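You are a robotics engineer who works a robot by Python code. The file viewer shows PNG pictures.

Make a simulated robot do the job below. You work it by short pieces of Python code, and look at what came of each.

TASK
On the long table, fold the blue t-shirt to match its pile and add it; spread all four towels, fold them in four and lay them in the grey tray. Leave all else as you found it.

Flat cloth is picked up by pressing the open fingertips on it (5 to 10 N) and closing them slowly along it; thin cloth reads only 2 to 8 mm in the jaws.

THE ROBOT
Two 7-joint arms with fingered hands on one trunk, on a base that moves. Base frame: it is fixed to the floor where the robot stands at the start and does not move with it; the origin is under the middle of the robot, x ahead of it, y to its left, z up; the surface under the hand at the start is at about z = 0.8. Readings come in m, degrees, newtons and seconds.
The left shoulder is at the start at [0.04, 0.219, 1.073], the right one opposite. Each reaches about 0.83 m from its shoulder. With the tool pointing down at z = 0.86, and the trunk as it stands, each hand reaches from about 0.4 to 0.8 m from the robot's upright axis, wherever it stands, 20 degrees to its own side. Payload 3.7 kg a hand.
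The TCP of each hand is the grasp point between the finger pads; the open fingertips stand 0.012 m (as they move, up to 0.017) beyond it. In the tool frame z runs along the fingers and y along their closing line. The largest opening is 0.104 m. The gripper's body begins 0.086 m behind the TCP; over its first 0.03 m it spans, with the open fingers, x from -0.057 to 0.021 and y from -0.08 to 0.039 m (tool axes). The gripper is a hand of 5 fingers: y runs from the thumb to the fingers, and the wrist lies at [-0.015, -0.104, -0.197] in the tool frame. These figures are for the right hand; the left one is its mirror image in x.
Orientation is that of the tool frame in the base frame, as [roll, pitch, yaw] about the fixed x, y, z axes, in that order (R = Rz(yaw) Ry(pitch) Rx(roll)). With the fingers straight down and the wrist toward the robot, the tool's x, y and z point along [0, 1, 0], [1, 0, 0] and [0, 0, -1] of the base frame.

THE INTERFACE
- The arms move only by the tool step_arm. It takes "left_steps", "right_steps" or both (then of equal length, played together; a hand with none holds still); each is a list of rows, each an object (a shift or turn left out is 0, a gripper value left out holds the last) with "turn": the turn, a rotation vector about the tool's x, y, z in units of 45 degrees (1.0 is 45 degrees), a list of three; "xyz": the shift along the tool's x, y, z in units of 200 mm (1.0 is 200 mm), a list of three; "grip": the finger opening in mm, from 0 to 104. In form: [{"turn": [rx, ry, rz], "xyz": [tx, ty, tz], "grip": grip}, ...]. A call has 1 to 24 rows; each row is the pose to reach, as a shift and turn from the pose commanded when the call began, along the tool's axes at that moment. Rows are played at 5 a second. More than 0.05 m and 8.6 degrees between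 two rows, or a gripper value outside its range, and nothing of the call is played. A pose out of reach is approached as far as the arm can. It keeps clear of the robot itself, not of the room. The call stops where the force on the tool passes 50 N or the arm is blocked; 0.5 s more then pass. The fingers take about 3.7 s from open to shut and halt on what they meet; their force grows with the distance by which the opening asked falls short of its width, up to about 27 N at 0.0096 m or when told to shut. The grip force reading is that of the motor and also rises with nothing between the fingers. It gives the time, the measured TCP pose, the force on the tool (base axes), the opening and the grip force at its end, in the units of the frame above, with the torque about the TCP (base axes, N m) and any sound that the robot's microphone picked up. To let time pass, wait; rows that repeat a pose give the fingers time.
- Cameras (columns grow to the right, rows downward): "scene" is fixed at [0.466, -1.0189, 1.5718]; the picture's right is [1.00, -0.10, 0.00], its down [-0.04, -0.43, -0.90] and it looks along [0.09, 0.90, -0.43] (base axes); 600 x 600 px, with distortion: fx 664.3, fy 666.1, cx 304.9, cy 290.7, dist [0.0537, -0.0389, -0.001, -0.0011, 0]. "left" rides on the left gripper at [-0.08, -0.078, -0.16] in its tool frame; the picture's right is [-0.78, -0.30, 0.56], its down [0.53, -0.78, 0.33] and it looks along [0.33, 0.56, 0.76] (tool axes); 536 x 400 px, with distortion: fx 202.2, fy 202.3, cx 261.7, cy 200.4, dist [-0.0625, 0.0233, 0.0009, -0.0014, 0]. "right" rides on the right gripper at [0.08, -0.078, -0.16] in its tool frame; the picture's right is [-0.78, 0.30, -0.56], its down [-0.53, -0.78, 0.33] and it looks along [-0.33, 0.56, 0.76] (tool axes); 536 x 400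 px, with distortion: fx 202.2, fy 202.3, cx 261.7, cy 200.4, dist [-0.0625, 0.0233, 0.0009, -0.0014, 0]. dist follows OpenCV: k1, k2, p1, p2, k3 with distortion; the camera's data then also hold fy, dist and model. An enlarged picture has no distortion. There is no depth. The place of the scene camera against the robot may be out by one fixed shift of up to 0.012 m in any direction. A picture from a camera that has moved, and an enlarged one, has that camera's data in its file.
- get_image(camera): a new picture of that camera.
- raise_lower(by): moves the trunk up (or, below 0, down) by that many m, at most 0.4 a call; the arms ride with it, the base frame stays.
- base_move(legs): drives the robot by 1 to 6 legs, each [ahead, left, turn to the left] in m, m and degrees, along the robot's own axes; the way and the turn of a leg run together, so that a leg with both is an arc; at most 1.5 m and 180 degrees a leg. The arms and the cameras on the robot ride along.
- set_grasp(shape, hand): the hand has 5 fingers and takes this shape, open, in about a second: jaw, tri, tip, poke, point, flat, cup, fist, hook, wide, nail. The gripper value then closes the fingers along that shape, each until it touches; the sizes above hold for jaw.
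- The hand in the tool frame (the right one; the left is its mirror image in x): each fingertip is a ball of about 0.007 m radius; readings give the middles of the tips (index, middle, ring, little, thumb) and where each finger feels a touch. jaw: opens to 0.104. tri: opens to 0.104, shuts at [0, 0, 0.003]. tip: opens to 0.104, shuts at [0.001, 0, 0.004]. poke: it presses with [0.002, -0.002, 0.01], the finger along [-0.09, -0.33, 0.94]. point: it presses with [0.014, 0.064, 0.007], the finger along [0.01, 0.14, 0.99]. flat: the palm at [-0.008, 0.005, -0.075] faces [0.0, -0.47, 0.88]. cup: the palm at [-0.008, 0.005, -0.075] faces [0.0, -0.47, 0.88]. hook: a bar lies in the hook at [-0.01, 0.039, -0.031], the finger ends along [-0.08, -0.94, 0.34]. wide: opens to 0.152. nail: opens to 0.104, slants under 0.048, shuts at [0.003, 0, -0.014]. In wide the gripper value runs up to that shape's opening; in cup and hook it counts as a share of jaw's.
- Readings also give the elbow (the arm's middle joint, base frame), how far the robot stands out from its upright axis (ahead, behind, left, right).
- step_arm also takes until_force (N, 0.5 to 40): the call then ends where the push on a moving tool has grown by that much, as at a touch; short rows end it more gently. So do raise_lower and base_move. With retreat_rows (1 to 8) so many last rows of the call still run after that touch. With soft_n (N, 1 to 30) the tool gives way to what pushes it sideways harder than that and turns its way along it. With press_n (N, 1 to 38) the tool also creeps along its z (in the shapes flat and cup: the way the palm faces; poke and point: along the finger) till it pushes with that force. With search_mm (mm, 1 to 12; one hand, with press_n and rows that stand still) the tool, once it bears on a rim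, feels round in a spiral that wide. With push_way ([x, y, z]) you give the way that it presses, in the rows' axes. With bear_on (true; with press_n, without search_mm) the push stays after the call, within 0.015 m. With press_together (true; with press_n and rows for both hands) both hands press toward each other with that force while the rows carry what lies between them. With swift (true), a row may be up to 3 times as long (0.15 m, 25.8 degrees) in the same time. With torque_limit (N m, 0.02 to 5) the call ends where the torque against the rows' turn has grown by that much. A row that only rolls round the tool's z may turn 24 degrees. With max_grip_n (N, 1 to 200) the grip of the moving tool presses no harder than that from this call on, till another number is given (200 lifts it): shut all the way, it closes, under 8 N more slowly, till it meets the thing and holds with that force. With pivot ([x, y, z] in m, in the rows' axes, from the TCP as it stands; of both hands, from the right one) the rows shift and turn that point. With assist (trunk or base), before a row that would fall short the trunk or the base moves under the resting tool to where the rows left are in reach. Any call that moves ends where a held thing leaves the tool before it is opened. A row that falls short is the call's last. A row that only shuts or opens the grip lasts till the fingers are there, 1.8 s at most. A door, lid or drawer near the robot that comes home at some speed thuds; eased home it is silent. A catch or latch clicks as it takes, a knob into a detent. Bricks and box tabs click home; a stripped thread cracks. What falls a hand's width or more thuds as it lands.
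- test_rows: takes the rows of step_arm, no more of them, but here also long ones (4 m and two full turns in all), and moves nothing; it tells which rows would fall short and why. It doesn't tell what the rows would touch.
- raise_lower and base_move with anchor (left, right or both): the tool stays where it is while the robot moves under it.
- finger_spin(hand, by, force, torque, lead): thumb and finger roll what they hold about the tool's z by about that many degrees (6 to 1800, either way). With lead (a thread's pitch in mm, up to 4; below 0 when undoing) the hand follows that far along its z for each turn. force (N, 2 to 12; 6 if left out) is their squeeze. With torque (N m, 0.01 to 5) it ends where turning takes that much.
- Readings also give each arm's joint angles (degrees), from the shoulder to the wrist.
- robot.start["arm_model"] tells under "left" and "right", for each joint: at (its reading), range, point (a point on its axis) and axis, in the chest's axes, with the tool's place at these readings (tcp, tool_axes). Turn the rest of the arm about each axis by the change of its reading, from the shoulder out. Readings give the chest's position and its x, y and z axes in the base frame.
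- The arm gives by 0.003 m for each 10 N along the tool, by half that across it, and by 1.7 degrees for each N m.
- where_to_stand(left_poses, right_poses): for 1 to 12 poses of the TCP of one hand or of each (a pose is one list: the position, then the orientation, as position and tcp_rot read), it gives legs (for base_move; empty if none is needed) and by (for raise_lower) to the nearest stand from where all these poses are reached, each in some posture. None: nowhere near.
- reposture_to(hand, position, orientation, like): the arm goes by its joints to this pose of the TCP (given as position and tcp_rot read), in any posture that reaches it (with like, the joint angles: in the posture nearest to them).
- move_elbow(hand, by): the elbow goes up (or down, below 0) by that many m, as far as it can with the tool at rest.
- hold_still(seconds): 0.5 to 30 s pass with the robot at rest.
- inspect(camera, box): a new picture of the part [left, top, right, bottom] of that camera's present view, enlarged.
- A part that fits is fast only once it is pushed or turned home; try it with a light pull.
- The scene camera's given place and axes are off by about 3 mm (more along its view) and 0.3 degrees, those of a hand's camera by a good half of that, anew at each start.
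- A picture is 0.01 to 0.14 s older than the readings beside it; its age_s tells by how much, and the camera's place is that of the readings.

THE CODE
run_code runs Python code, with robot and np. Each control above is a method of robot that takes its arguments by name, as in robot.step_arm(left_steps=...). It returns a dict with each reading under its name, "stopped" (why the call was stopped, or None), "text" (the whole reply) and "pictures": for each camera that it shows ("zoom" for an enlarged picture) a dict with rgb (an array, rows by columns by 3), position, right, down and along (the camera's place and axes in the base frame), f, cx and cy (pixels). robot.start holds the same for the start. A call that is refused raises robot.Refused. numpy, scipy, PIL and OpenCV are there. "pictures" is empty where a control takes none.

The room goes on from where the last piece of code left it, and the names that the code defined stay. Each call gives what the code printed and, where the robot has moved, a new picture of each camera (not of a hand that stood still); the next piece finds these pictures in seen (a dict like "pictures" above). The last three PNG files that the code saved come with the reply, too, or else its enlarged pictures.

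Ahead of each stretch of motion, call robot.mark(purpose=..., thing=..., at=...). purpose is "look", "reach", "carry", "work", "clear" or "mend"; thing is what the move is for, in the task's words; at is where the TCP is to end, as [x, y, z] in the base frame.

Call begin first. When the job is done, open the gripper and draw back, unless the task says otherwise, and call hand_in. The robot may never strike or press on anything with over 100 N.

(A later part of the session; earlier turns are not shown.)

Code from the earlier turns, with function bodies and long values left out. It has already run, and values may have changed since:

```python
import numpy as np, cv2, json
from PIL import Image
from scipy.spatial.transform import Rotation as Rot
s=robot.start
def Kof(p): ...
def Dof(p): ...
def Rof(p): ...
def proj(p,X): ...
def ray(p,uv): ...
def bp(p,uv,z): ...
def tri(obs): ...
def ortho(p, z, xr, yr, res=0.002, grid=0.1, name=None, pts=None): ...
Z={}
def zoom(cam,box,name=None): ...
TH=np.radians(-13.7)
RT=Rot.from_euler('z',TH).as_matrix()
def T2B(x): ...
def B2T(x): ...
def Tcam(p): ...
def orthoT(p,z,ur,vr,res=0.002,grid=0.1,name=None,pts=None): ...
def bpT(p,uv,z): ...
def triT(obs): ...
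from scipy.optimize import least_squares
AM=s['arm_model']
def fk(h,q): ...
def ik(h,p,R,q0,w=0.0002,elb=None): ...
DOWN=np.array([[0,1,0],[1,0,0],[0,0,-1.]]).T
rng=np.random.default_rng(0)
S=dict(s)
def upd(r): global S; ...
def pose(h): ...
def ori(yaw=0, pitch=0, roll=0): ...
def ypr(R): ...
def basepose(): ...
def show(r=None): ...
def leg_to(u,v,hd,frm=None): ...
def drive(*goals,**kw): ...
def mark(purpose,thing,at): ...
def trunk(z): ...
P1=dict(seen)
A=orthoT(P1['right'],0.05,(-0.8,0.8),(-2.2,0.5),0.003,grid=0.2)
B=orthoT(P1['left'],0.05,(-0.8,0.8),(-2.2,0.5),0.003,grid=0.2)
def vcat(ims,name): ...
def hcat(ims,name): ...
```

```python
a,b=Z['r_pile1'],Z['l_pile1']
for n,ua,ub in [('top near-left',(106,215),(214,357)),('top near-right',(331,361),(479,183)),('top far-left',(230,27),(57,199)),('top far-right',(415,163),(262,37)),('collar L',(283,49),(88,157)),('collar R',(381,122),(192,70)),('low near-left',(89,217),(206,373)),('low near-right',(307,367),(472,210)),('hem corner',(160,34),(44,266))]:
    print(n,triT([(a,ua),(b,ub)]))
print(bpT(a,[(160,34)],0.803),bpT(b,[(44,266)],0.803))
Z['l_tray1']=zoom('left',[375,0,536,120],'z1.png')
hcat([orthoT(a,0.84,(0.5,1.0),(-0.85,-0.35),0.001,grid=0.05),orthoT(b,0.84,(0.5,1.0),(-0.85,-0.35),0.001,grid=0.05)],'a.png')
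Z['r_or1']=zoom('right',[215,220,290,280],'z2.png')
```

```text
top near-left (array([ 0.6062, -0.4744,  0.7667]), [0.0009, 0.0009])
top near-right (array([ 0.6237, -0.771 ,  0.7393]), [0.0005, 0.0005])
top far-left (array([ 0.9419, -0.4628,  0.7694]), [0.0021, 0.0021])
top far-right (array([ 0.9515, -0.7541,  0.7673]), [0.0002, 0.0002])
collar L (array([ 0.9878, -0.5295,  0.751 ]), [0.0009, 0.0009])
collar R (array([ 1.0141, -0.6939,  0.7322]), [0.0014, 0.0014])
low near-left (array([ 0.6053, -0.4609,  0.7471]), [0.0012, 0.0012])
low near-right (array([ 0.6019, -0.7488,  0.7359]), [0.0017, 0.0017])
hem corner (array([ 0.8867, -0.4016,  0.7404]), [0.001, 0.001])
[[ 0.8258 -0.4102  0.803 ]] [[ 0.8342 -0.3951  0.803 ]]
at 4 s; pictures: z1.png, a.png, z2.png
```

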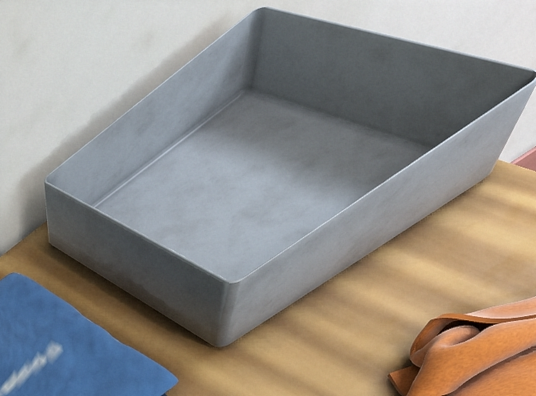

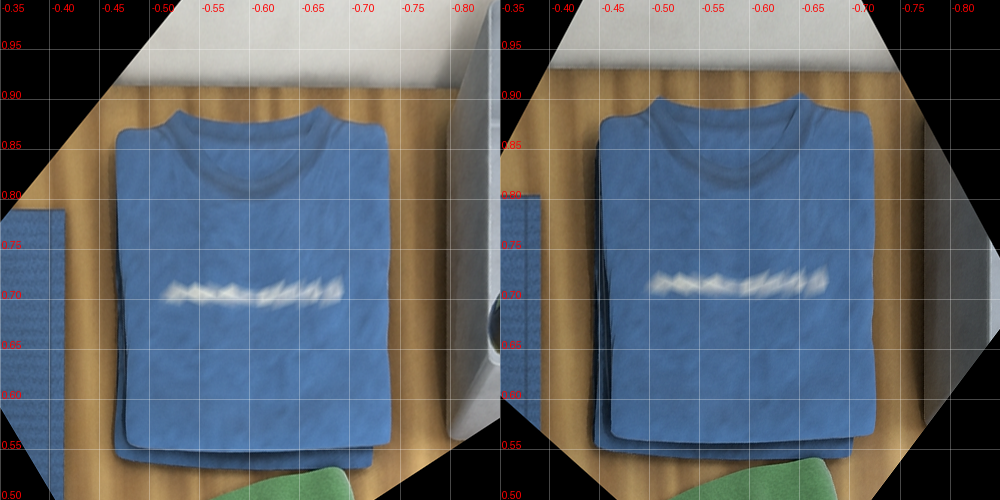

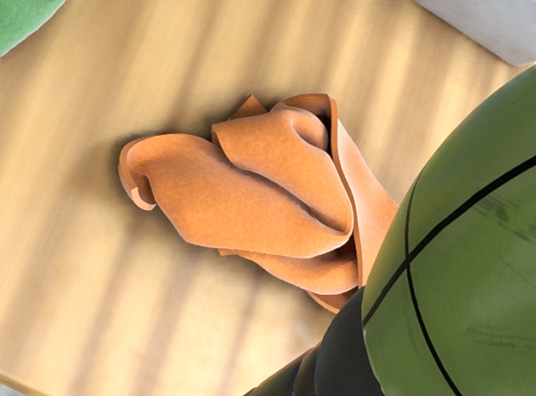

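```python
def to_chest(p,R,base=None,cz=None):
    b=basepose() if base is None else np.array(base,float)
    cz=S['chest position'][2] if cz is None else cz
    Rb=Rot.from_euler('z',b[2],degrees=True).as_matrix()
    return Rb.T@(np.array(p)-np.array([b[0],b[1],cz])),Rb.T@R,Rb,np.array([b[0],b[1],cz])
def ikT(h,p,R,q0=None,base=None,cz=None,w=0.0002):
    pc,Rc,Rb,o=to_chest(p,R,base,cz)
    q,e,a,pts=ik(h,pc,Rc,S[h+'_joint angles'] if q0 is None else q0,w)
    return q,e,a,pts@Rb.T+o
QN=[30,35,-25,115,30,-80,30]
def repost(h,p,R,like):
    e=Rot.from_matrix(RT@R).as_euler('xyz',degrees=True)
    r=upd(robot.reposture_to(hand=h,position=[float(x) for x in T2B(p)],orientation=[float(x) for x in e],like=[float(x) for x in like])); show(r); return r
pl=np.array([0.265,0.122,0.92]);pr=np.array([0.378,-0.376,0.92])
for h,p in [('left',pl),('right',pr)]:
    q,e,a,pts=ikT(h,p,ori(),QN); print(h,np.round(q),e,a,pts[3])
    q0=np.array(S[h+'_joint angles'])
    pc,Rc,Rb,o=to_chest(p,ori())
    for t in np.linspace(0,1,9):
        pp,RR,pts=fk(h,q0+(q-q0)*t); print('  ',Rb@pp+o,Rb@pts[3]+o,Rb@pts[5]+o)
```

```text
left [  3.  50.   4. 129.  41. -86.  27.] 2.3159849707989404e-07 6.403011819146418e-05 [-0.0739  0.2554  0.9862]
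   [ 0.1508 -0.2139  1.5323] [-0.0384 -0.0442  1.4957] [ 0.0465 -0.1996  1.7297]
   [ 0.2444 -0.208   1.4306] [ 0.0642 -0.0069  1.4586] [ 0.1939 -0.1899  1.6478]
   [ 0.2999 -0.2018  1.3254] [0.1455 0.0319 1.385 ] [ 0.2877 -0.1679  1.5461]
   [ 0.3311 -0.189   1.2282] [0.1922 0.0718 1.2865] [ 0.3397 -0.1278  1.4432]
   [ 0.3488 -0.1623  1.1403] [0.197  0.1118 1.1799] [ 0.3583 -0.0703  1.344 ]
   [ 0.3549 -0.1146  1.0592] [0.1608 0.1513 1.0836] [ 0.3445 -0.003   1.2527]
   [ 0.344  -0.0444  0.9872] [0.0928 0.1891 1.0139] [0.2997 0.0621 1.1788]
   [0.3119 0.0406 0.9359] [0.0085 0.2241 0.9809] [0.2331 0.1119 1.1328]
   [0.265 0.122 0.92 ] [-0.0739  0.2554  0.9862] [0.1605 0.137  1.1172]
right [ 38.  27. -33. 108.  23. -93.  37.] 9.537456247938598e-07 0.00012642521233160062 [ 0.0805 -0.5598  0.9743]
   [ 0.1478 -0.5999  1.4399] [-0.143  -0.6482  1.4142] [ 0.0442 -0.6143  1.6377]
   [ 0.2236 -0.5948  1.4382] [-0.1377 -0.6951  1.3551] [ 0.0705 -0.7011  1.5619]
   [ 0.2818 -0.617   1.4633] [-0.1233 -0.7266  1.2883] [ 0.1063 -0.7557  1.4689]
   [ 0.331  -0.6828  1.4652] [-0.0998 -0.7409  1.2185] [ 0.1498 -0.7726  1.3695]
   [ 0.3842 -0.7561  1.3972] [-0.0686 -0.737   1.1504] [ 0.1965 -0.7504  1.2756]
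   [ 0.4391 -0.7728  1.259 ] [-0.0318 -0.7152  1.0885] [ 0.2397 -0.692   1.1977]
   [ 0.4718 -0.6945  1.0992] [ 0.0077 -0.6768  1.0368] [ 0.2716 -0.6052  1.1435]
   [ 0.4541 -0.5417  0.9767] [ 0.0463 -0.6239  0.9981] [ 0.2847 -0.5006  1.117 ]
   [ 0.378 -0.376  0.92 ] [ 0.0805 -0.5598  0.9743] [ 0.2735 -0.3911  1.1173]
at 4 s; pictures: none, as the robot has not moved
```

```python
mark('reach','blue t-shirt',[0.378,-0.376,0.81])
qr=ikT('right',pr,ori(),QN)[0]
r=repost('right',pr,ori(),qr)
mark('reach','blue t-shirt',[0.265,0.122,0.81])
ql=ikT('left',pl,ori(),[12,35,-8,129,25,-95,25],w=0.001)[0]; print(ql)
r=repost('left',pl,ori(),ql)
```

```text
L [ 0.1501 -0.2156  1.5318] [-0.2 -0.   0.6] F [ 0.2 -0.3  0.3] open 0.1036 gf 0.1 q [ 169   -8 -107   30  130 -115   39] elb [-0.04 -0.04  1.5 ]
R [ 0.3789 -0.3771  0.9189] [-0.  -0.3 -0.1] F [0.2 0.4 0.3] open 0.1039 gf 0.0 q [ 38  26 -32 108  23 -94  36] elb [ 0.08 -0.56  0.97]
t 9.5 base [-0.147 -0.207 -0.4  ] chest z 1.1904 out [0.61, 0.32, 0.28, 0.42]
[  4.135   39.5778   8.3295 128.515   37.157  -92.5867  18.2746]
L [0.2654 0.1218 0.9199] [-0.3 -0.  -0.3] F [-0.2  0.   0.3] open 0.1036 gf 0.1 q [  4  40   8 128  38 -92  19] elb [-0.07  0.22  0.95]
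R [ 0.3788 -0.3756  0.9188] [-0.  -0.2  0. ] F [ 0.  -0.2  0.1] open 0.1039 gf 0.0 q [ 38  26 -32 108  23 -93  36] elb [ 0.08 -0.56  0.97]
t 15.9 base [-0.147 -0.207 -0.4  ] chest z 1.1905 out [0.61, 0.32, 0.5, 0.42]
at 16 s; pictures: scene, right, left
```

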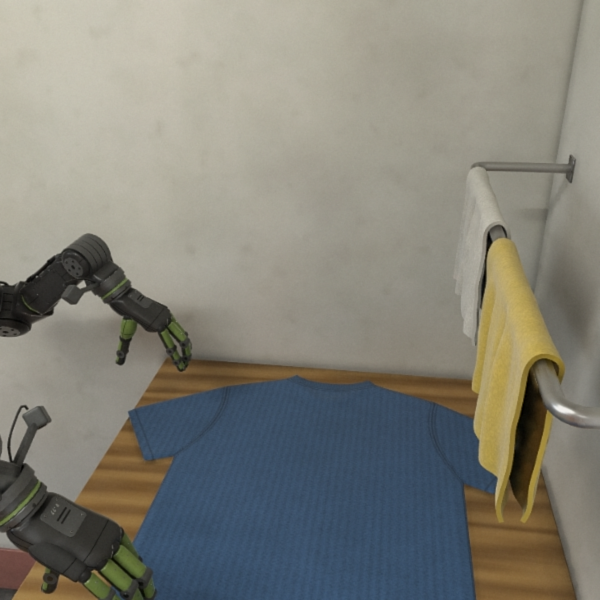

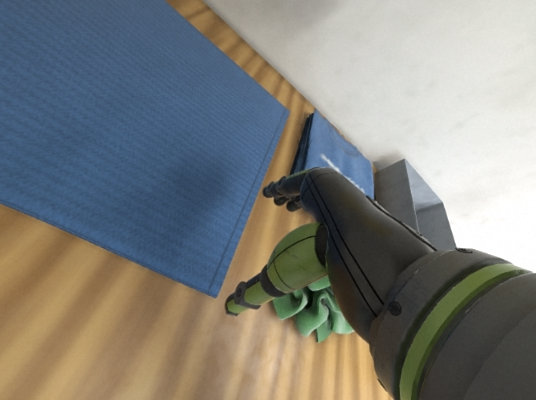

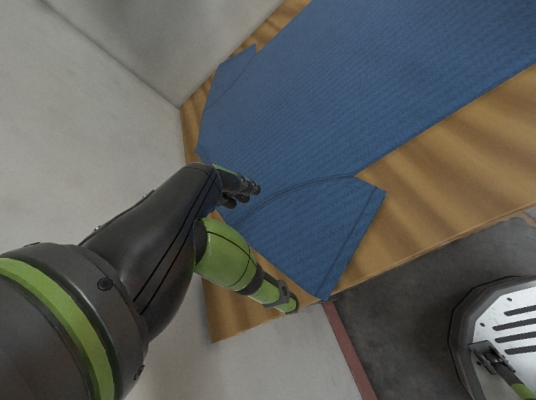

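```python
from scipy.interpolate import PchipInterpolator
from scipy.spatial.transform import Slerp
P2=dict(seen)
print(bpT(P2['left'],[(327,301),(386,191),(356,177)],0.802))
print(bpT(P2['right'],[(217,298),(289,110)],0.802))
hcat([orthoT(P2['left'],0.802,(0.15,0.55),(-0.1,0.35),0.001,grid=0.05),orthoT(P2['right'],0.802,(0.15,0.55),(-0.6,-0.15),0.001,grid=0.05)],'a.png')
GRIP={'left':104.,'right':104.}
def rows_from(h,poses,frm=None):
    p0,R0=pose(h) if frm is None else frm
    out=[]
    for p,R,g in poses:
        d={'xyz':[float(x) for x in R0.T@(np.array(p)-p0)/0.2],'turn':[float(x) for x in Rot.from_matrix(R0.T@R).as_rotvec()/np.radians(45)]}
        if g is not None: d['grip']=float(np.clip(g,0,152))
        out.append(d)
    return out
def curve(h,wps,start=None):
    # wps: (pos, R or None, grip or None); returns f(s), s in 0..len(wps)
    p0,R0=pose(h) if start is None else start
    Ps=[p0];Rs=[R0];Gs=[GRIP[h]]
    for w in wps:
        w=list(w)+[None]*(3-len(w))
        Ps.append(np.array(w[0],float) if w[0] is not None else Ps[-1]);Rs.append(w[1] if w[1] is not None else Rs[-1]);Gs.append(w[2] if w[2] is not None else Gs[-1])
    return np.array(Ps),Rot.from_matrix(np.array(Rs)),np.array(Gs,float)
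def plan(left=None,right=None,step=0.03,astep=6.5,gstep=7.,smooth=True,minrows=1,start=None):
    C={h:curve(h,w,None if start is None else start[h]) for h,w in (('left',left),('right',right)) if w}
    n=len(next(iter(C.values()))[0])
    seg=np.full(n-1,0.3)
    for h,(P,R,G) in C.items():
        assert len(P)==n
        seg=np.maximum(seg,np.linalg.norm(np.diff(P,axis=0),axis=1)/step)
        seg=np.maximum(seg,np.degrees((R[1:]*R[:-1].inv()).magnitude())/astep)
        seg=np.maximum(seg,np.abs(np.diff(G))/gstep)
    t=np.r_[0,np.cumsum(seg)]
    N=max(minrows,int(np.ceil(t[-1])))
    while True:
        x=np.arange(1,N+1)/N
        if N>=6: x=x-0.35*np.sin(2*np.pi*x)/(2*np.pi)
        ts=np.clip(x*t[-1],0,t[-1]); out={};ok=True
        for h,(P,R,G) in C.items():
            Pi=PchipInterpolator(t,P)(ts) if (smooth and n>2) else np.stack([np.interp(ts,t,P[:,k]) for k in range(3)],1)
            Ri=Slerp(t,R)(ts);Gi=np.interp(ts,t,G)
            PP=np.vstack([P[:1],Pi]);RR=Rot.concatenate([R[0],Ri])
            if np.linalg.norm(np.diff(PP,axis=0),axis=1).max()>0.047 or np.degrees((RR[1:]*RR[:-1].inv()).magnitude()).max()>8.1: ok=False
            same=np.ptp(G)<1e-6
            out[h]=[(Pi[i],Ri[i].as_matrix(),None if same else Gi[i]) for i in range(N)]
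        if ok: return out
        N+=1
def play(pl,quiet=False,**kw):
    N=len(next(iter(pl.values())));k=int(np.ceil(N/24));m=int(np.ceil(N/k))
    for i in range(0,N,m):
        args={h+'_steps':rows_from(h,v[i:i+m]) for h,v in pl.items()}
        r=upd(robot.step_arm(**args,**kw))
        for h,v in pl.items():
            gs=[x[2] for x in v[i:i+m] if x[2] is not None]
            if gs: GRIP[h]=float(gs[-1])
        if r['stopped']: break
    if not quiet or r['stopped']: show(r)
    return r
def go(left=None,right=None,step=0.03,astep=6.5,gstep=7.,smooth=True,minrows=1,quiet=False,**kw):
    return play(plan(left,right,step,astep,gstep,smooth,minrows),quiet,**kw)
def simulate(pl,base=None,cz=None,q0=None,every=3):
    for h,v in pl.items():
        q=np.array(S[h+'_joint angles'] if q0 is None else q0[h])
        for i,(p,R,g) in enumerate(v):
            if i%every and i!=len(v)-1: continue
            q,e,a,pts=ikT(h,p,R,q,base,cz)
            print(h[0],i,np.round(p,3),np.round(q).astype(int),'elb',np.round(pts[3],2),'ERR %.3f %.1f'%(e,a) if e>0.002 or a>1 else '')
def test(pl):
    N=len(next(iter(pl.values())));idx=np.unique(np.linspace(0,N-1,min(N,24)).round().astype(int))
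    print(robot.test_rows(**{h+'_steps':rows_from(h,[v[i] for i in idx]) for h,v in pl.items()})['text'])
```

```text
[[ 0.2046  0.1285  0.802 ]
 [ 0.2909 -0.0047  0.802 ]
 [ 0.3308  0.0136  0.802 ]]
[[ 0.3293 -0.4076  0.802 ]
 [ 0.792  -0.3992  0.802 ]]
at 16 s; pictures: a.png
```

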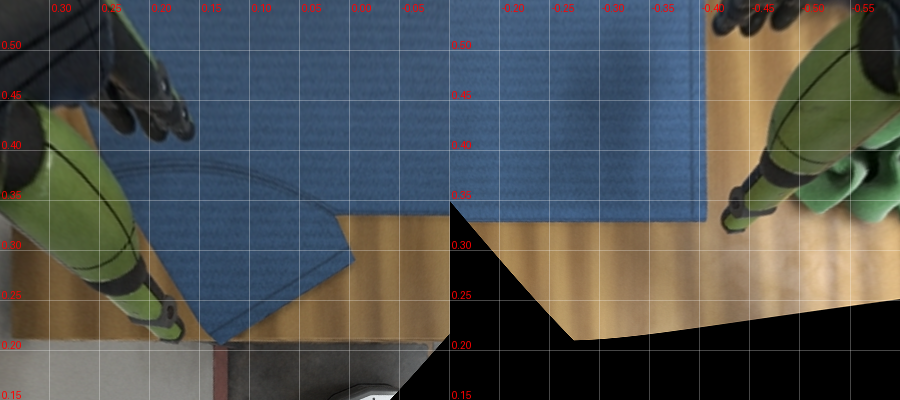

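```python
mark('reach','blue t-shirt',[0.267,0.118,0.812])
r=go(left=[([0.267,0.118,0.835],ori(),60)],right=[([0.375,-0.383,0.835],ori(),60)],step=0.02,gstep=5.5)
print(S['left_fingertips'],S['right_fingertips'])
r=go(left=[([0.267,0.118,0.785],)],right=[([0.375,-0.383,0.785],)],step=0.005,until_force=3)
print(S['left_fingertips'],S['right_fingertips'])
print(r['text'])
```

```text
| left joints allow a turn about the tool's z of: [210.0, -100.0]
  | right joints allow a turn about the tool's z of: [90.0, -190.0]
L [0.2662 0.1183 0.835 ] [-0.1 -0.1 -0. ] F [ 0.1 -0.1  0.2] open 0.0598 gf 0.1 q [ -4  35   4 122  29 -78  16] elb [-0.11  0.2   0.93]
R [ 0.3745 -0.3832  0.8362] [0.1 0.2 0.1] F [-0.2 -0.4  0.3] open 0.0605 gf 0.1 q [ 28  28 -34 103  18 -80  36] elb [ 0.04 -0.56  0.95]
t 18.5 base [-0.147 -0.207 -0.4  ] chest z 1.1905 out [0.6, 0.32, 0.48, 0.43]
[[-0.0065, 0.0368, 0.0034], [0.0104, 0.0371, 0.0041], [0.0276, 0.0378, -0.0003], [0.0435, 0.04, -0.0118], [0.0002, -0.038, 0.0035]] [[0.0067, 0.0375, 0.0039], [-0.0112, 0.0373, 0.0041], [-0.0272, 0.0378, 0.0002], [-0.0419, 0.0395, -0.0119], [-0.0008, -0.0381, 0.0028]]
STOPPED: stopped in row 7 (left hand): the force on the tool changed by as much as was asked; the commanded pose now lies on the row's line, as far along as the tool got
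  | left joints allow a turn about the tool's z of: [210.0, -110.0]
  | right joints allow a turn about the tool's z of: [100.0, -150.0]
  | stopped in row 7 (left hand): the force on the tool changed by as much as was asked; the commanded pose now lies on the row's line, as far along as the tool got
L [0.2666 0.1184 0.8121] [ 0.4 -0.1  0.1] F [ 0.4 -0.   1.4] open 0.0598 gf 0.1 q [ -6  34   3 119  27 -74  15] elb [-0.11  0.19  0.93]
R [ 0.3746 -0.3833  0.8116] [0.1 0.2 0. ] F [ 0.   0.  -0.6] open 0.0605 gf 0.0 q [ 26  27 -34 101  16 -76  36] elb [ 0.03 -0.56  0.94]
t 20.5 base [-0.147 -0.207 -0.4  ] chest z 1.1905 out [0.6, 0.32, 0.47, 0.43]
[[-0.0065, 0.0368, 0.0034], [0.0104, 0.0371, 0.0041], [0.0276, 0.0378, -0.0003], [0.0435, 0.04, -0.0118], [0.0002, -0.038, 0.0035]] [[0.0067, 0.0375, 0.0039], [-0.0112, 0.0373, 0.0041], [-0.0272, 0.0378, 0.0002], [-0.0419, 0.0395, -0.0119], [-0.0008, -0.0381, 0.0028]]
time: 20.5
left_position: [0.2871, 0.0519, 0.8121]
left_tcp_rot: [-179.9, -0.1, 76.7]
left_wrist_force: [0.4, -0.1, 1.4]
left_ft_torque: [0.04, -0.03, 0.02]
left_opening: 0.0598
left_finger_force: 0.1
left_shape: jaw
left_fingertips: [[-0.0065, 0.0368, 0.0034], [0.0104, 0.0371, 0.0041], [0.0276, 0.0378, -0.0003], [0.0435, 0.04, -0.0118], [0.0002, -0.038, 0.0035]]
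left_joint angles: [-5.9, 34.0, 2.6, 119.2, 26.6, -73.8, 15.3]
left_elbow: [-0.064, 0.215, 0.9281]
right_position: [0.2732, -0.4611, 0.8116]
right_tcp_rot: [179.8, 0.0, 76.4]
right_wrist_force: [0.0, 0.0, -0.6]
right_ft_torque: [0.0, -0.03, 0.0]
right_opening: 0.0605
right_finger_force: 0.0
right_shape: jaw
right_fingertips: [[0.0067, 0.0375, 0.0039], [-0.0112, 0.0373, 0.0041], [-0.0272, 0.0378, 0.0002], [-0.0419, 0.0395, -0.0119], [-0.0008, -0.0381, 0.0028]]
right_joint angles: [26.4, 27.3, -34.1, 100.8, 16.2, -76.1, 35.9]
right_elbow: [-0.1019, -0.5499, 0.9412]
left joints allow a turn about the tool's z of: [210.0, -110.0]
right joints allow a turn about the tool's z of: [100.0, -150.0]
trunk travel left (down, up): [-0.428, 0.044]
robot x, y, heading: [-0.1921, -0.1663, -14.1]
stands out: [0.6, 0.32, 0.47, 0.43]
chest position: [-0.1912, -0.1619, 1.1905]
chest axes: [[0.9699, -0.2434, -0.0013], [0.2434, 0.9699, -0.0005], [0.0014, 0.0002, 1.0]]
stopped in row 7 (left hand): the force on the tool changed by as much as was asked; the commanded pose now lies on the row's line, as far along as the tool got
at 21 s; pictures: scene, right, left
```

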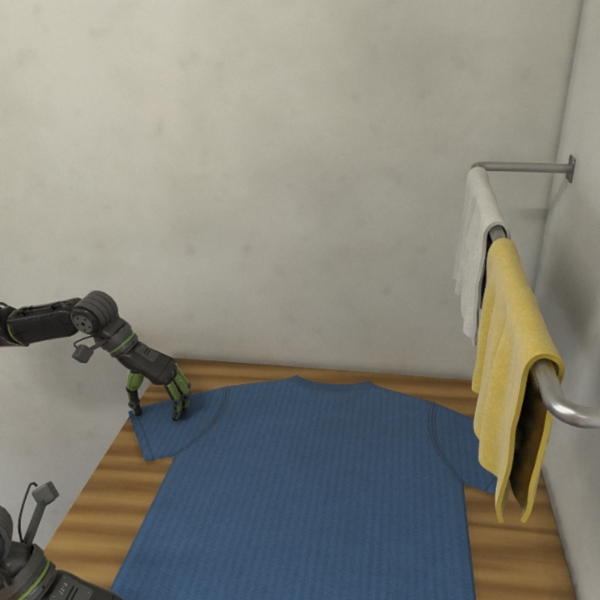

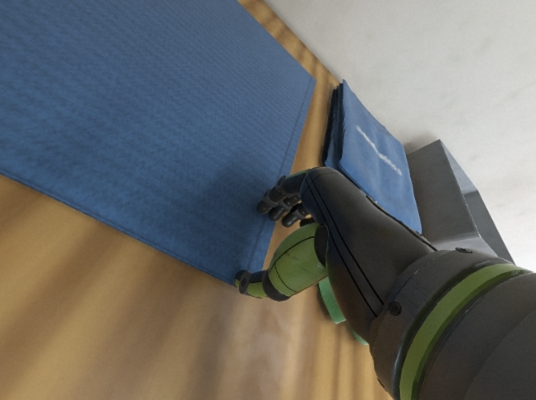

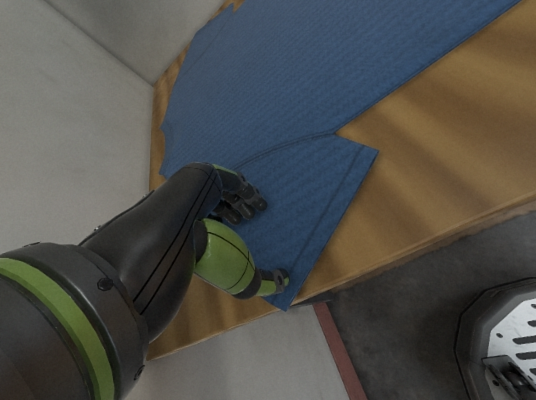

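```python
def show(r=None):
    if r is not None and r.get('stopped'): print('STOPPED:',r['stopped'])
    if r is not None:
        for l in r['text'].split('\n'):
            if not any(l.startswith(k) for k in ['time','left_position','left_tcp','left_wrist','left_ft','left_open','left_finger_f','left_shape','left_fingertips','left_joint','left_elbow','right_position','right_tcp','right_wrist','right_ft','right_open','right_finger_f','right_shape','right_fingertips','right_joint','right_elbow','trunk','robot x','stands out','chest','left joints allow','right joints allow']) and l!=r.get('stopped'): print('  |',l)
    for h in ['left','right']:
        p,R=pose(h)
        print(h[0].upper(),p,ypr(R),'F',np.round(B2T(S[h+'_wrist_force']),1),'open',S[h+'_opening'],'gf',S[h+'_finger_force'],'q',np.round(S[h+'_joint angles']).astype(int),'elb',np.round(B2T(S[h+'_elbow']),2))
    print('t',S['time'],'base',np.round(basepose(),3),'chest z',S['chest position'][2],'out',S['stands out'])
def pinch(hands,press=7,n=12,pre=4,post=3,shift=None,g1=0.,**kw):
    args={}
    for h in hands:
        g0=GRIP[h]; sh=0 if shift is None else shift[h]
        rows=[{'grip':g0} for _ in range(pre)]
        for i in range(1,n+1): rows.append({'grip':g0+(g1-g0)*i/n,'xyz':[0,sh*i/n/0.2,0]})
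        rows+=[dict(rows[-1]) for _ in range(post)]
        args[h+'_steps']=rows; GRIP[h]=g1
    r=upd(robot.step_arm(**args,press_n=press,**kw)); show(r); return r
r=pinch(['left','right'],pre=5)
print(S['left_fingertips'],S['right_fingertips'])
zoom('scene',[100,350,220,470],'z1.png');zoom('left',[200,190,340,320],'z2.png');zoom('right',[190,180,330,310],'z3.png')
```

```text
| left_mean force: [0.57, -0.24, 6.58]
  | right_mean force: [0.87, 0.11, 6.18]
L [0.2673 0.1171 0.8109] [ 0.3  0.4 -0. ] F [-0.5 -0.2  8.3] open 0.0077 gf 26.9 q [ -6  34   2 119  26 -73  15] elb [-0.11  0.19  0.93]
R [ 0.3754 -0.3831  0.8032] [0.1 0.8 0.2] F [0.2 0.  7.3] open 0.0077 gf 26.8 q [ 26  27 -34 100  15 -74  36] elb [ 0.03 -0.56  0.94]
t 27.4 base [-0.147 -0.207 -0.4  ] chest z 1.1905 out [0.58, 0.32, 0.47, 0.43]
[[-0.0036, 0.0119, 0.003], [0.0105, 0.0101, 0.0025], [0.0272, 0.0072, -0.0001], [0.042, 0.0086, -0.0125], [-0.0017, -0.0033, -0.0005]] [[0.0058, 0.0129, 0.0043], [-0.0108, 0.0117, 0.0036], [-0.0283, 0.0085, -0.0002], [-0.0429, 0.01, -0.0118], [0.0018, -0.002, -0.0004]]
at 28 s; pictures: scene, right, left, z1.png, z2.png, z3.png
```

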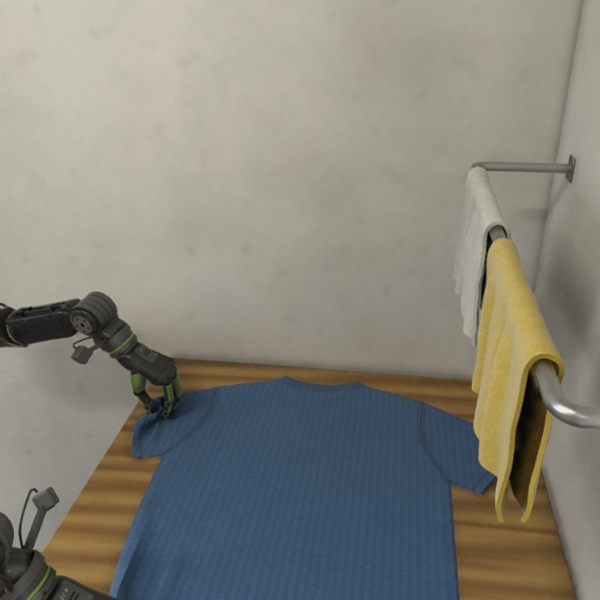

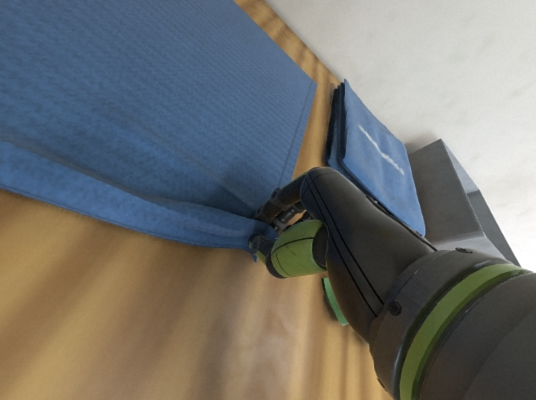

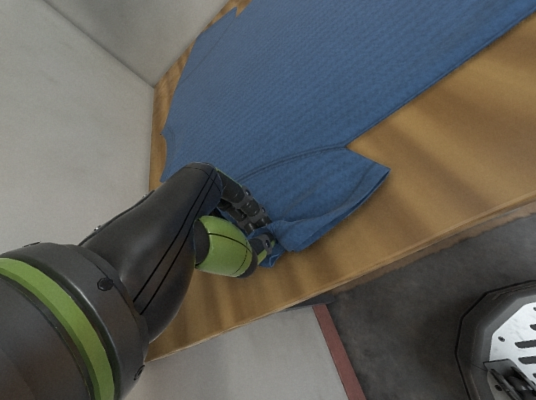

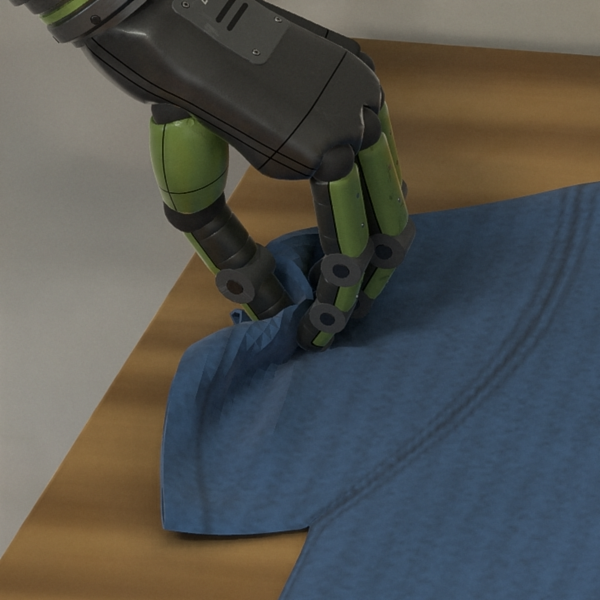

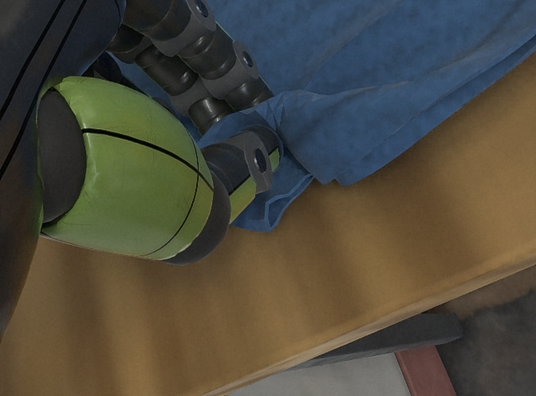

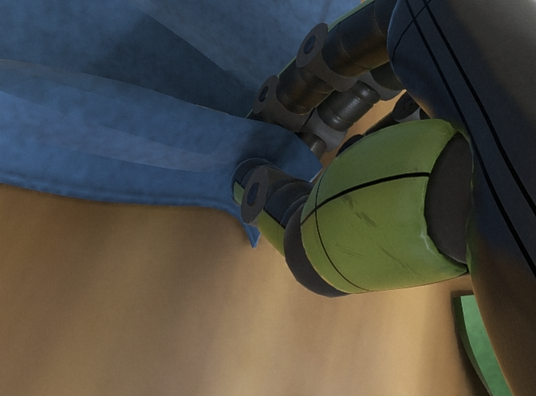

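```python
pl=plan(left=[([0.245,0.118,0.83],ori()),([0.137,0.118,0.835],ori())],right=[([0.353,-0.383,0.825],ori()),([0.245,-0.383,0.83],ori())],step=0.015)
simulate(pl); test(pl)
```

```text
l 0 [0.261 0.117 0.818] [ -8  35   4 121  28 -74  15] elb [-0.12  0.2   0.93] 
l 3 [0.228 0.118 0.832] [-14  36   9 128  29 -76  16] elb [-0.15  0.2   0.94] 
l 6 [0.176 0.118 0.835] [-26  34  16 136  30 -74  15] elb [-0.2   0.19  0.95] 
l 9 [0.137 0.118 0.835] [-36  31  21 141  31 -71  13] elb [-0.25  0.18  0.96] 
r 0 [ 0.369 -0.383  0.812] [ 25  27 -34 102  15 -76  37] elb [ 0.03 -0.56  0.94] 
r 3 [ 0.336 -0.383  0.827] [ 22  30 -33 111  15 -81  39] elb [ 0.01 -0.57  0.94] 
r 6 [ 0.284 -0.383  0.83 ] [ 16  34 -34 122  14 -84  43] elb [-0.02 -0.59  0.94] 
r 9 [ 0.245 -0.383  0.83 ] [ 10  36 -34 129  11 -86  46] elb [-0.05 -0.6   0.94] 
every row is in reach
left fingertips at the last pose, as now bent (base frame): [[0.172, 0.077, 0.827], [0.173, 0.091, 0.828], [0.174, 0.108, 0.831], [0.179, 0.122, 0.843], [0.158, 0.083, 0.831]]
right fingertips at the last pose, as now bent (base frame): [[0.161, -0.427, 0.822], [0.156, -0.444, 0.823], [0.147, -0.458, 0.826], [0.146, -0.474, 0.838], [0.146, -0.428, 0.826]]
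at 28 s; pictures: scene
```

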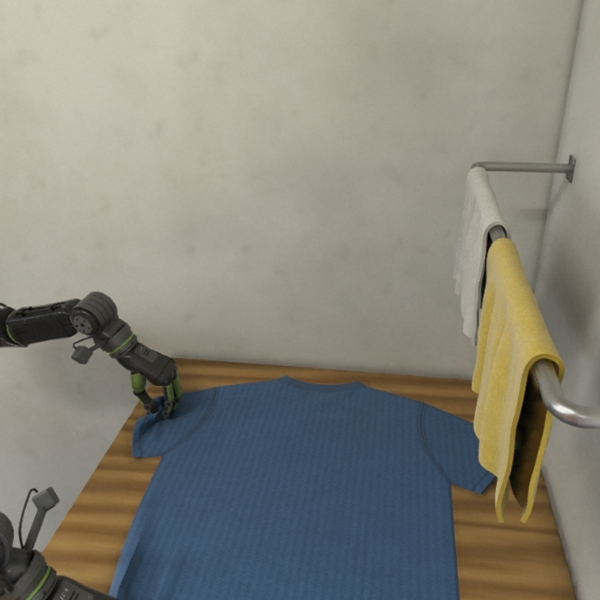

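```python
mark('work','blue t-shirt',[0.142,0.118,0.835])
r=go(left=[([0.245,0.118,0.83],ori()),([0.142,0.118,0.835],ori())],right=[([0.353,-0.383,0.825],ori()),([0.250,-0.383,0.83],ori())],step=0.015)
def snap(c): return robot.get_image(camera=c)['pictures'][c]
hcat([orthoT(snap('scene'),0.802,(0.05,1.0),(-0.45,0.4),0.0015,grid=0.05),orthoT(snap('right'),0.797,(0.05,1.0),(-0.55,0.2),0.0015,grid=0.05)],'a.png')
```

```text
L [0.1424 0.1193 0.831 ] [-0.1 -0.6  0.4] F [ 0.1  0.  -0.3] open 0.007 gf 27.3 q [-34  33  19 140  30 -71  15] elb [-0.24  0.19  0.96]
R [ 0.25   -0.3827  0.8264] [ 0.2 -0.6 -0.1] F [ 0.6  0.  -0.3] open 0.0042 gf 26.4 q [ 10  35 -32 127  12 -86  44] elb [-0.05 -0.6   0.93]
t 31.0 base [-0.147 -0.207 -0.4  ] chest z 1.1904 out [0.46, 0.32, 0.47, 0.47]
at 31 s; pictures: scene, right, left, a.png
```

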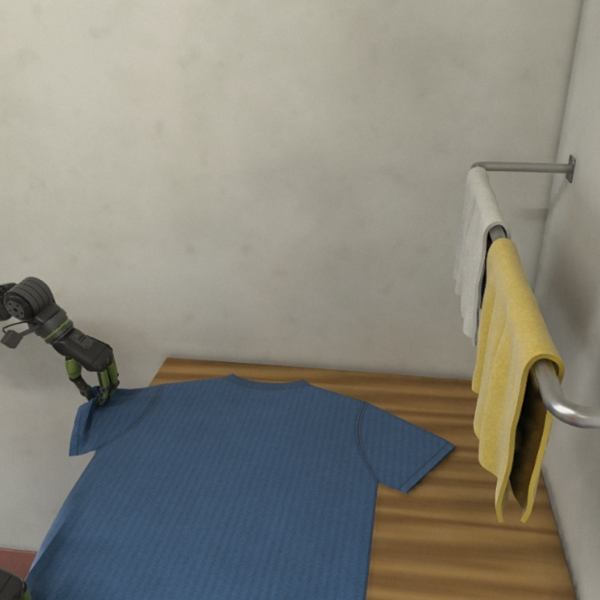

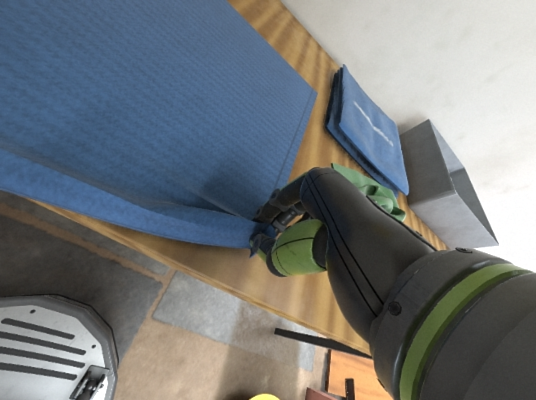

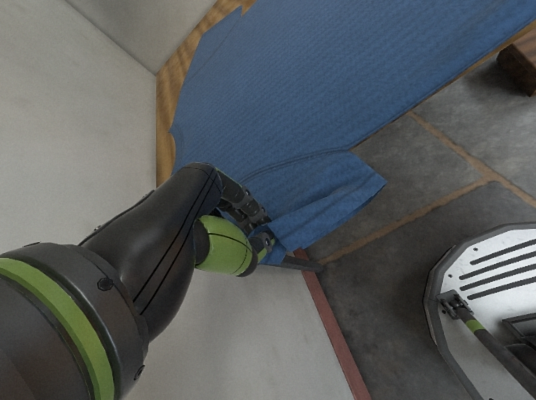

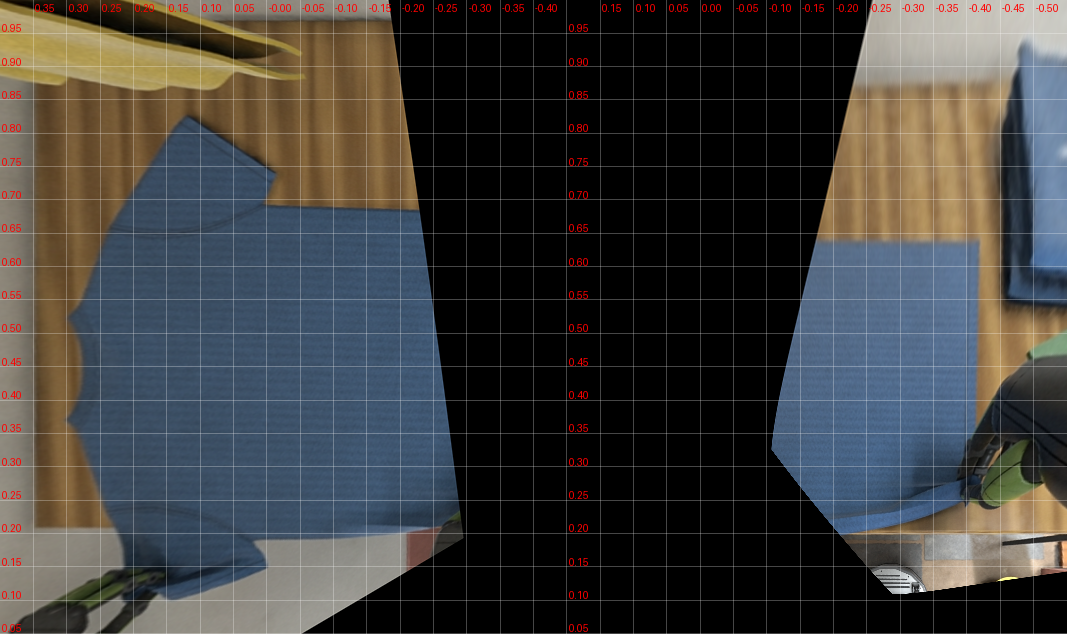

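```python
orthoT(seen['left'],0.0,(-0.3,1.2),(-1.2,0.5),0.003,name='a.png')
mark('work','blue t-shirt',[0.467,0.111,0.835])
pl=plan(left=[([0.215,0.117,0.915],ori()),([0.32,0.114,0.995],ori(0,-4)),([0.405,0.112,0.94],ori(0,-8)),([0.467,0.111,0.838],ori(0,-12))],
        right=[([0.28,-0.383,0.86],ori(0,-5)),([0.325,-0.384,0.90],ori(0,-15)),([0.345,-0.385,0.872],ori(0,-24)),([0.346,-0.385,0.832],ori(0,-30))],step=0.02)
simulate(pl,every=6)
r=play(pl)
```

```text
l 0 [0.15  0.119 0.841] [-33  34  20 140  31 -73  16] elb [-0.23  0.2   0.96] 
l 6 [0.214 0.117 0.914] [-10  46  14 138  40 -87  25] elb [-0.12  0.24  0.97] 
l 12 [0.333 0.114 0.993] [  34   40   -6  114   42 -105   21] elb [0.05 0.22 1.  ] 
l 18 [0.434 0.111 0.905] [ 43  31 -17  82  33 -89  11] elb [0.1  0.17 1.  ] 
l 23 [0.467 0.111 0.838] [ 46  26 -20  63  31 -78   5] elb [0.12 0.14 1.  ] 
r 0 [ 0.253 -0.383  0.83 ] [ 11  34 -32 127  12 -87  43] elb [-0.04 -0.6   0.93] 
r 6 [ 0.28  -0.383  0.86 ] [ 20  32 -31 123  20 -95  40] elb [ 0.   -0.58  0.94] 
r 12 [ 0.329 -0.384  0.899] [  37   24  -28  106   30 -107   33] elb [ 0.08 -0.55  0.97] 
r 18 [ 0.346 -0.385  0.857] [  40   20  -30   89   32 -105   28] elb [ 0.1  -0.53  0.97] 
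r 23 [ 0.346 -0.385  0.832] [  40   19  -31   83   32 -104   27] elb [ 0.1  -0.52  0.97] 
L [0.4662 0.1117 0.8394] [ -0.1 -11.6  -0.3] F [ 0.3 -0.3 -0.4] open 0.007 gf 27.1 q [ 47  29 -26  64  36 -76   9] elb [0.11 0.16 1.01]
R [ 0.346  -0.3861  0.8318] [ -0.3 -29.8  -0.2] F [ 0.6  1.2 -0.7] open 0.0042 gf 26.5 q [  41   21  -33   84   34 -103   28] elb [ 0.1  -0.53  0.97]
t 37.1 base [-0.147 -0.207 -0.4  ] chest z 1.1904 out [0.67, 0.32, 0.44, 0.4]
at 37 s; pictures: scene, right, left, a.png
```

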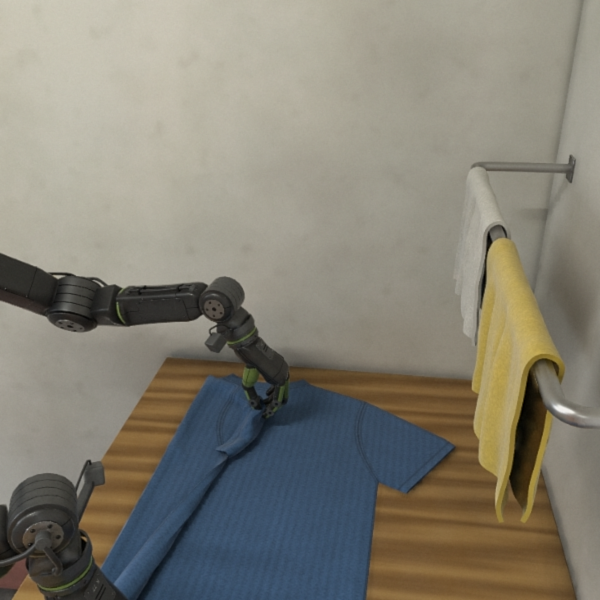

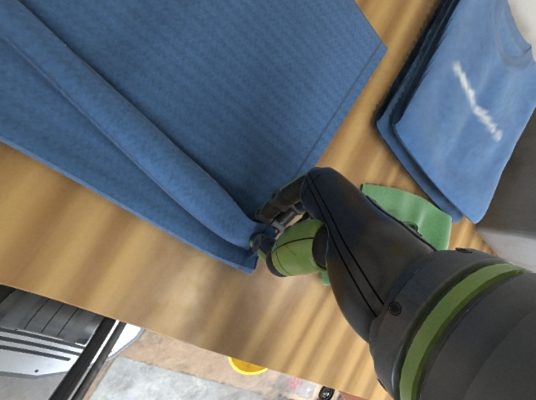

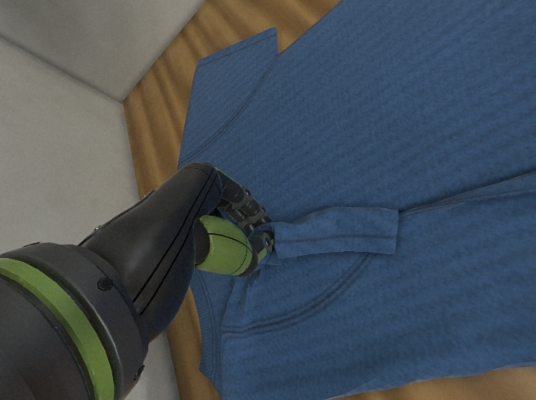

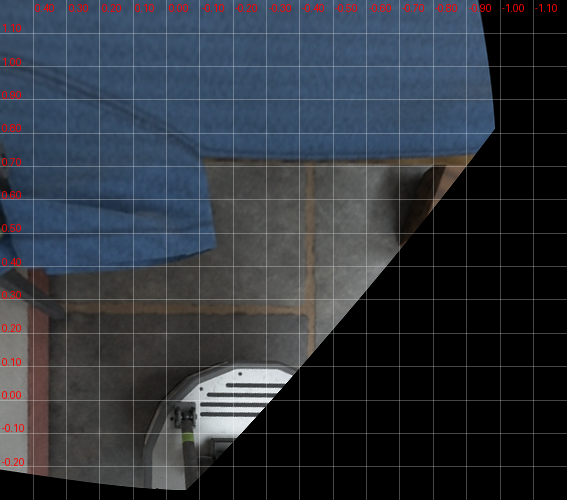

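```python
hcat([orthoT(snap('scene'),0.804,(0.15,0.9),(-0.35,0.4),0.0012,grid=0.05),orthoT(snap('right'),0.80,(0.15,0.9),(-0.5,0.0),0.0012,grid=0.05)],'a.png')
zoom('scene',[90,350,340,600],'z1.png');
```

```text
at 37 s; pictures: a.png, z1.png
```

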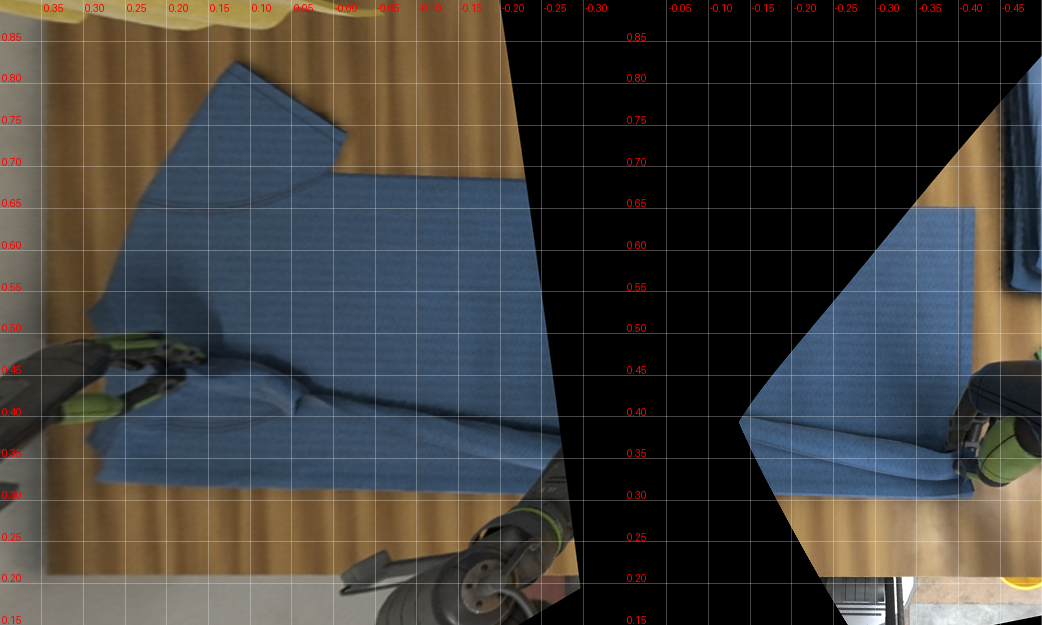

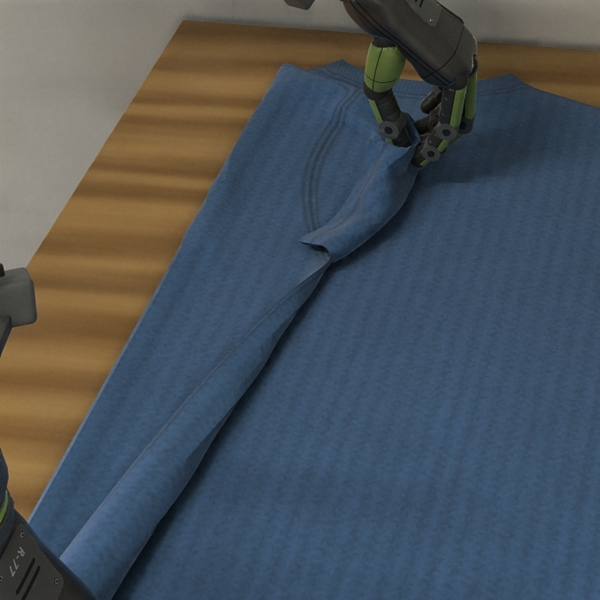

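```python
mark('clear','blue t-shirt',[0.456,0.111,0.83])
r=go(left=[([0.456,0.111,0.832],ori(0,-12),0),([0.456,0.111,0.832],None,50)],right=[([0.340,-0.385,0.83],ori(0,-30),0),([0.340,-0.385,0.832],None,50)],step=0.005,gstep=6)
zoom('scene',[90,350,340,600],'z1.png');
```

```text
L [0.4563 0.1111 0.8318] [  0.  -12.2   0.1] F [-0.   0.2 -0.1] open 0.049 gf 0.2 q [ 45  29 -26  67  35 -77  10] elb [0.11 0.16 1.01]
R [ 0.3403 -0.385   0.8312] [ -0.1 -30.2   0.2] F [ 0.4  0.7 -0.4] open 0.0493 gf 0.0 q [  40   21  -32   85   35 -103   29] elb [ 0.09 -0.53  0.97]
t 41.0 base [-0.147 -0.207 -0.4  ] chest z 1.1904 out [0.68, 0.32, 0.44, 0.4]
at 41 s; pictures: scene, right, left, z1.png
```

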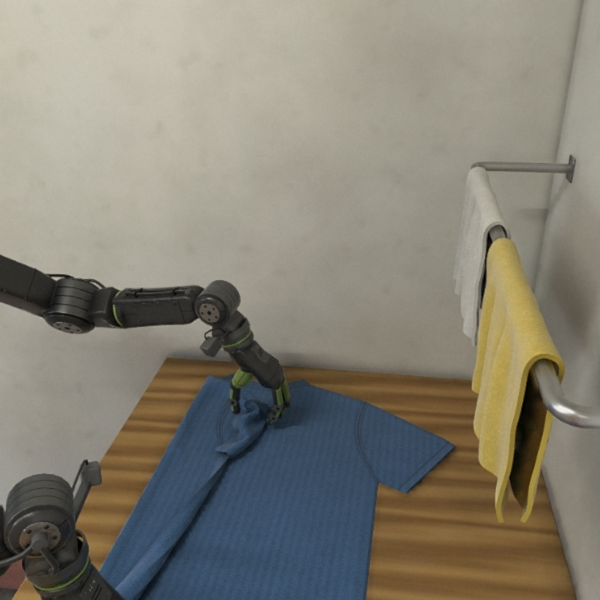

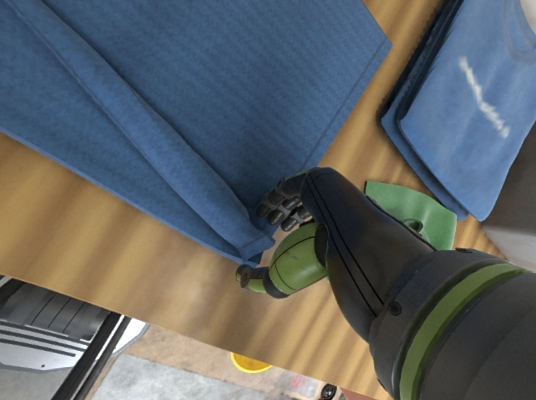

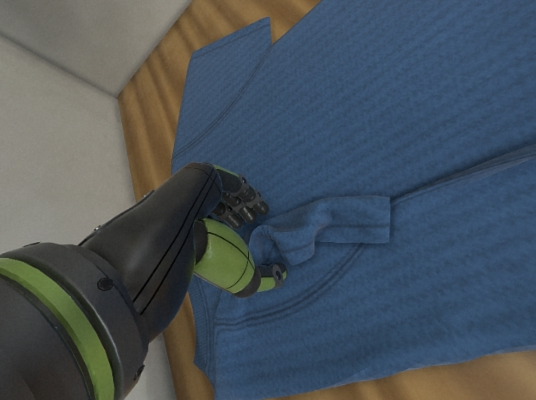

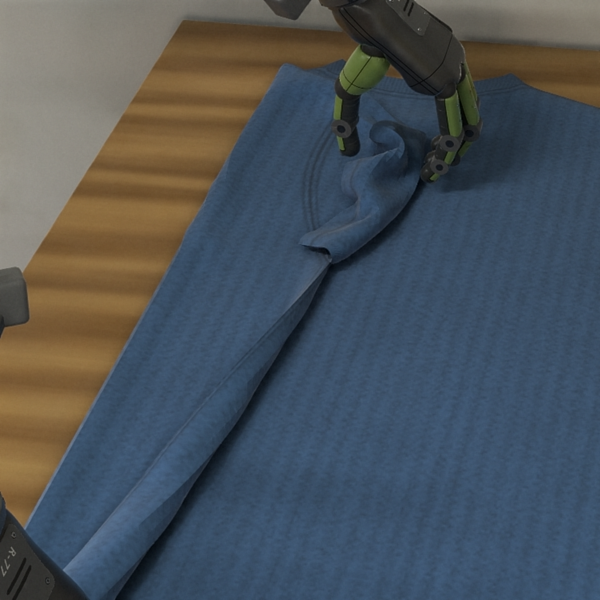

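```python
mark('work','blue t-shirt',[0.575,0.10,0.82])
pl=plan(left=[([0.450,0.108,0.8205],ori(0,3)),([0.51,0.104,0.820],ori(0,7)),([0.575,0.10,0.822],ori(0,12))],
        right=[([0.338,-0.385,0.8145],ori(0,3)),([0.40,-0.385,0.8135],ori(0,5)),([0.47,-0.385,0.8135],ori(0,7))],step=0.012)
simulate(pl,every=8)
r=play(pl)
zoom('scene',[90,350,340,600],'z1.png');
```

```text
l 0 [0.454 0.111 0.83 ] [ 43  30 -26  69  35 -75  10] elb [0.1  0.16 1.  ] 
l 8 [0.488 0.105 0.82 ] [ 36  30 -23  73  29 -57  13] elb [0.08 0.16 0.98] 
l 16 [0.575 0.1   0.822] [ 51  20 -26  44  30 -40   3] elb [0.14 0.11 1.01] 
r 0 [ 0.34  -0.385  0.828] [  38   22  -33   89   33 -101   30] elb [ 0.09 -0.54  0.97] 
r 8 [ 0.377 -0.385  0.814] [ 24  28 -34 103  12 -72  38] elb [ 0.02 -0.56  0.94] 
r 16 [ 0.47  -0.385  0.814] [ 35  20 -33  81  13 -63  30] elb [ 0.08 -0.52  0.95] 
L [0.5749 0.0997 0.8223] [ 0.2 11.9 -0.1] F [-0.1 -0.5  0.2] open 0.0497 gf 0.0 q [ 50  20 -25  45  29 -41   4] elb [0.14 0.12 1.01]
R [ 0.4688 -0.3846  0.8143] [0.1 6.8 0.1] F [-0.4  0.   0.5] open 0.0497 gf 0.0 q [ 35  21 -34  81  14 -63  30] elb [ 0.08 -0.52  0.96]
t 45.0 base [-0.147 -0.207 -0.4  ] chest z 1.1904 out [0.78, 0.32, 0.39, 0.4]
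at 45 s; pictures: scene, right, left, z1.png
```

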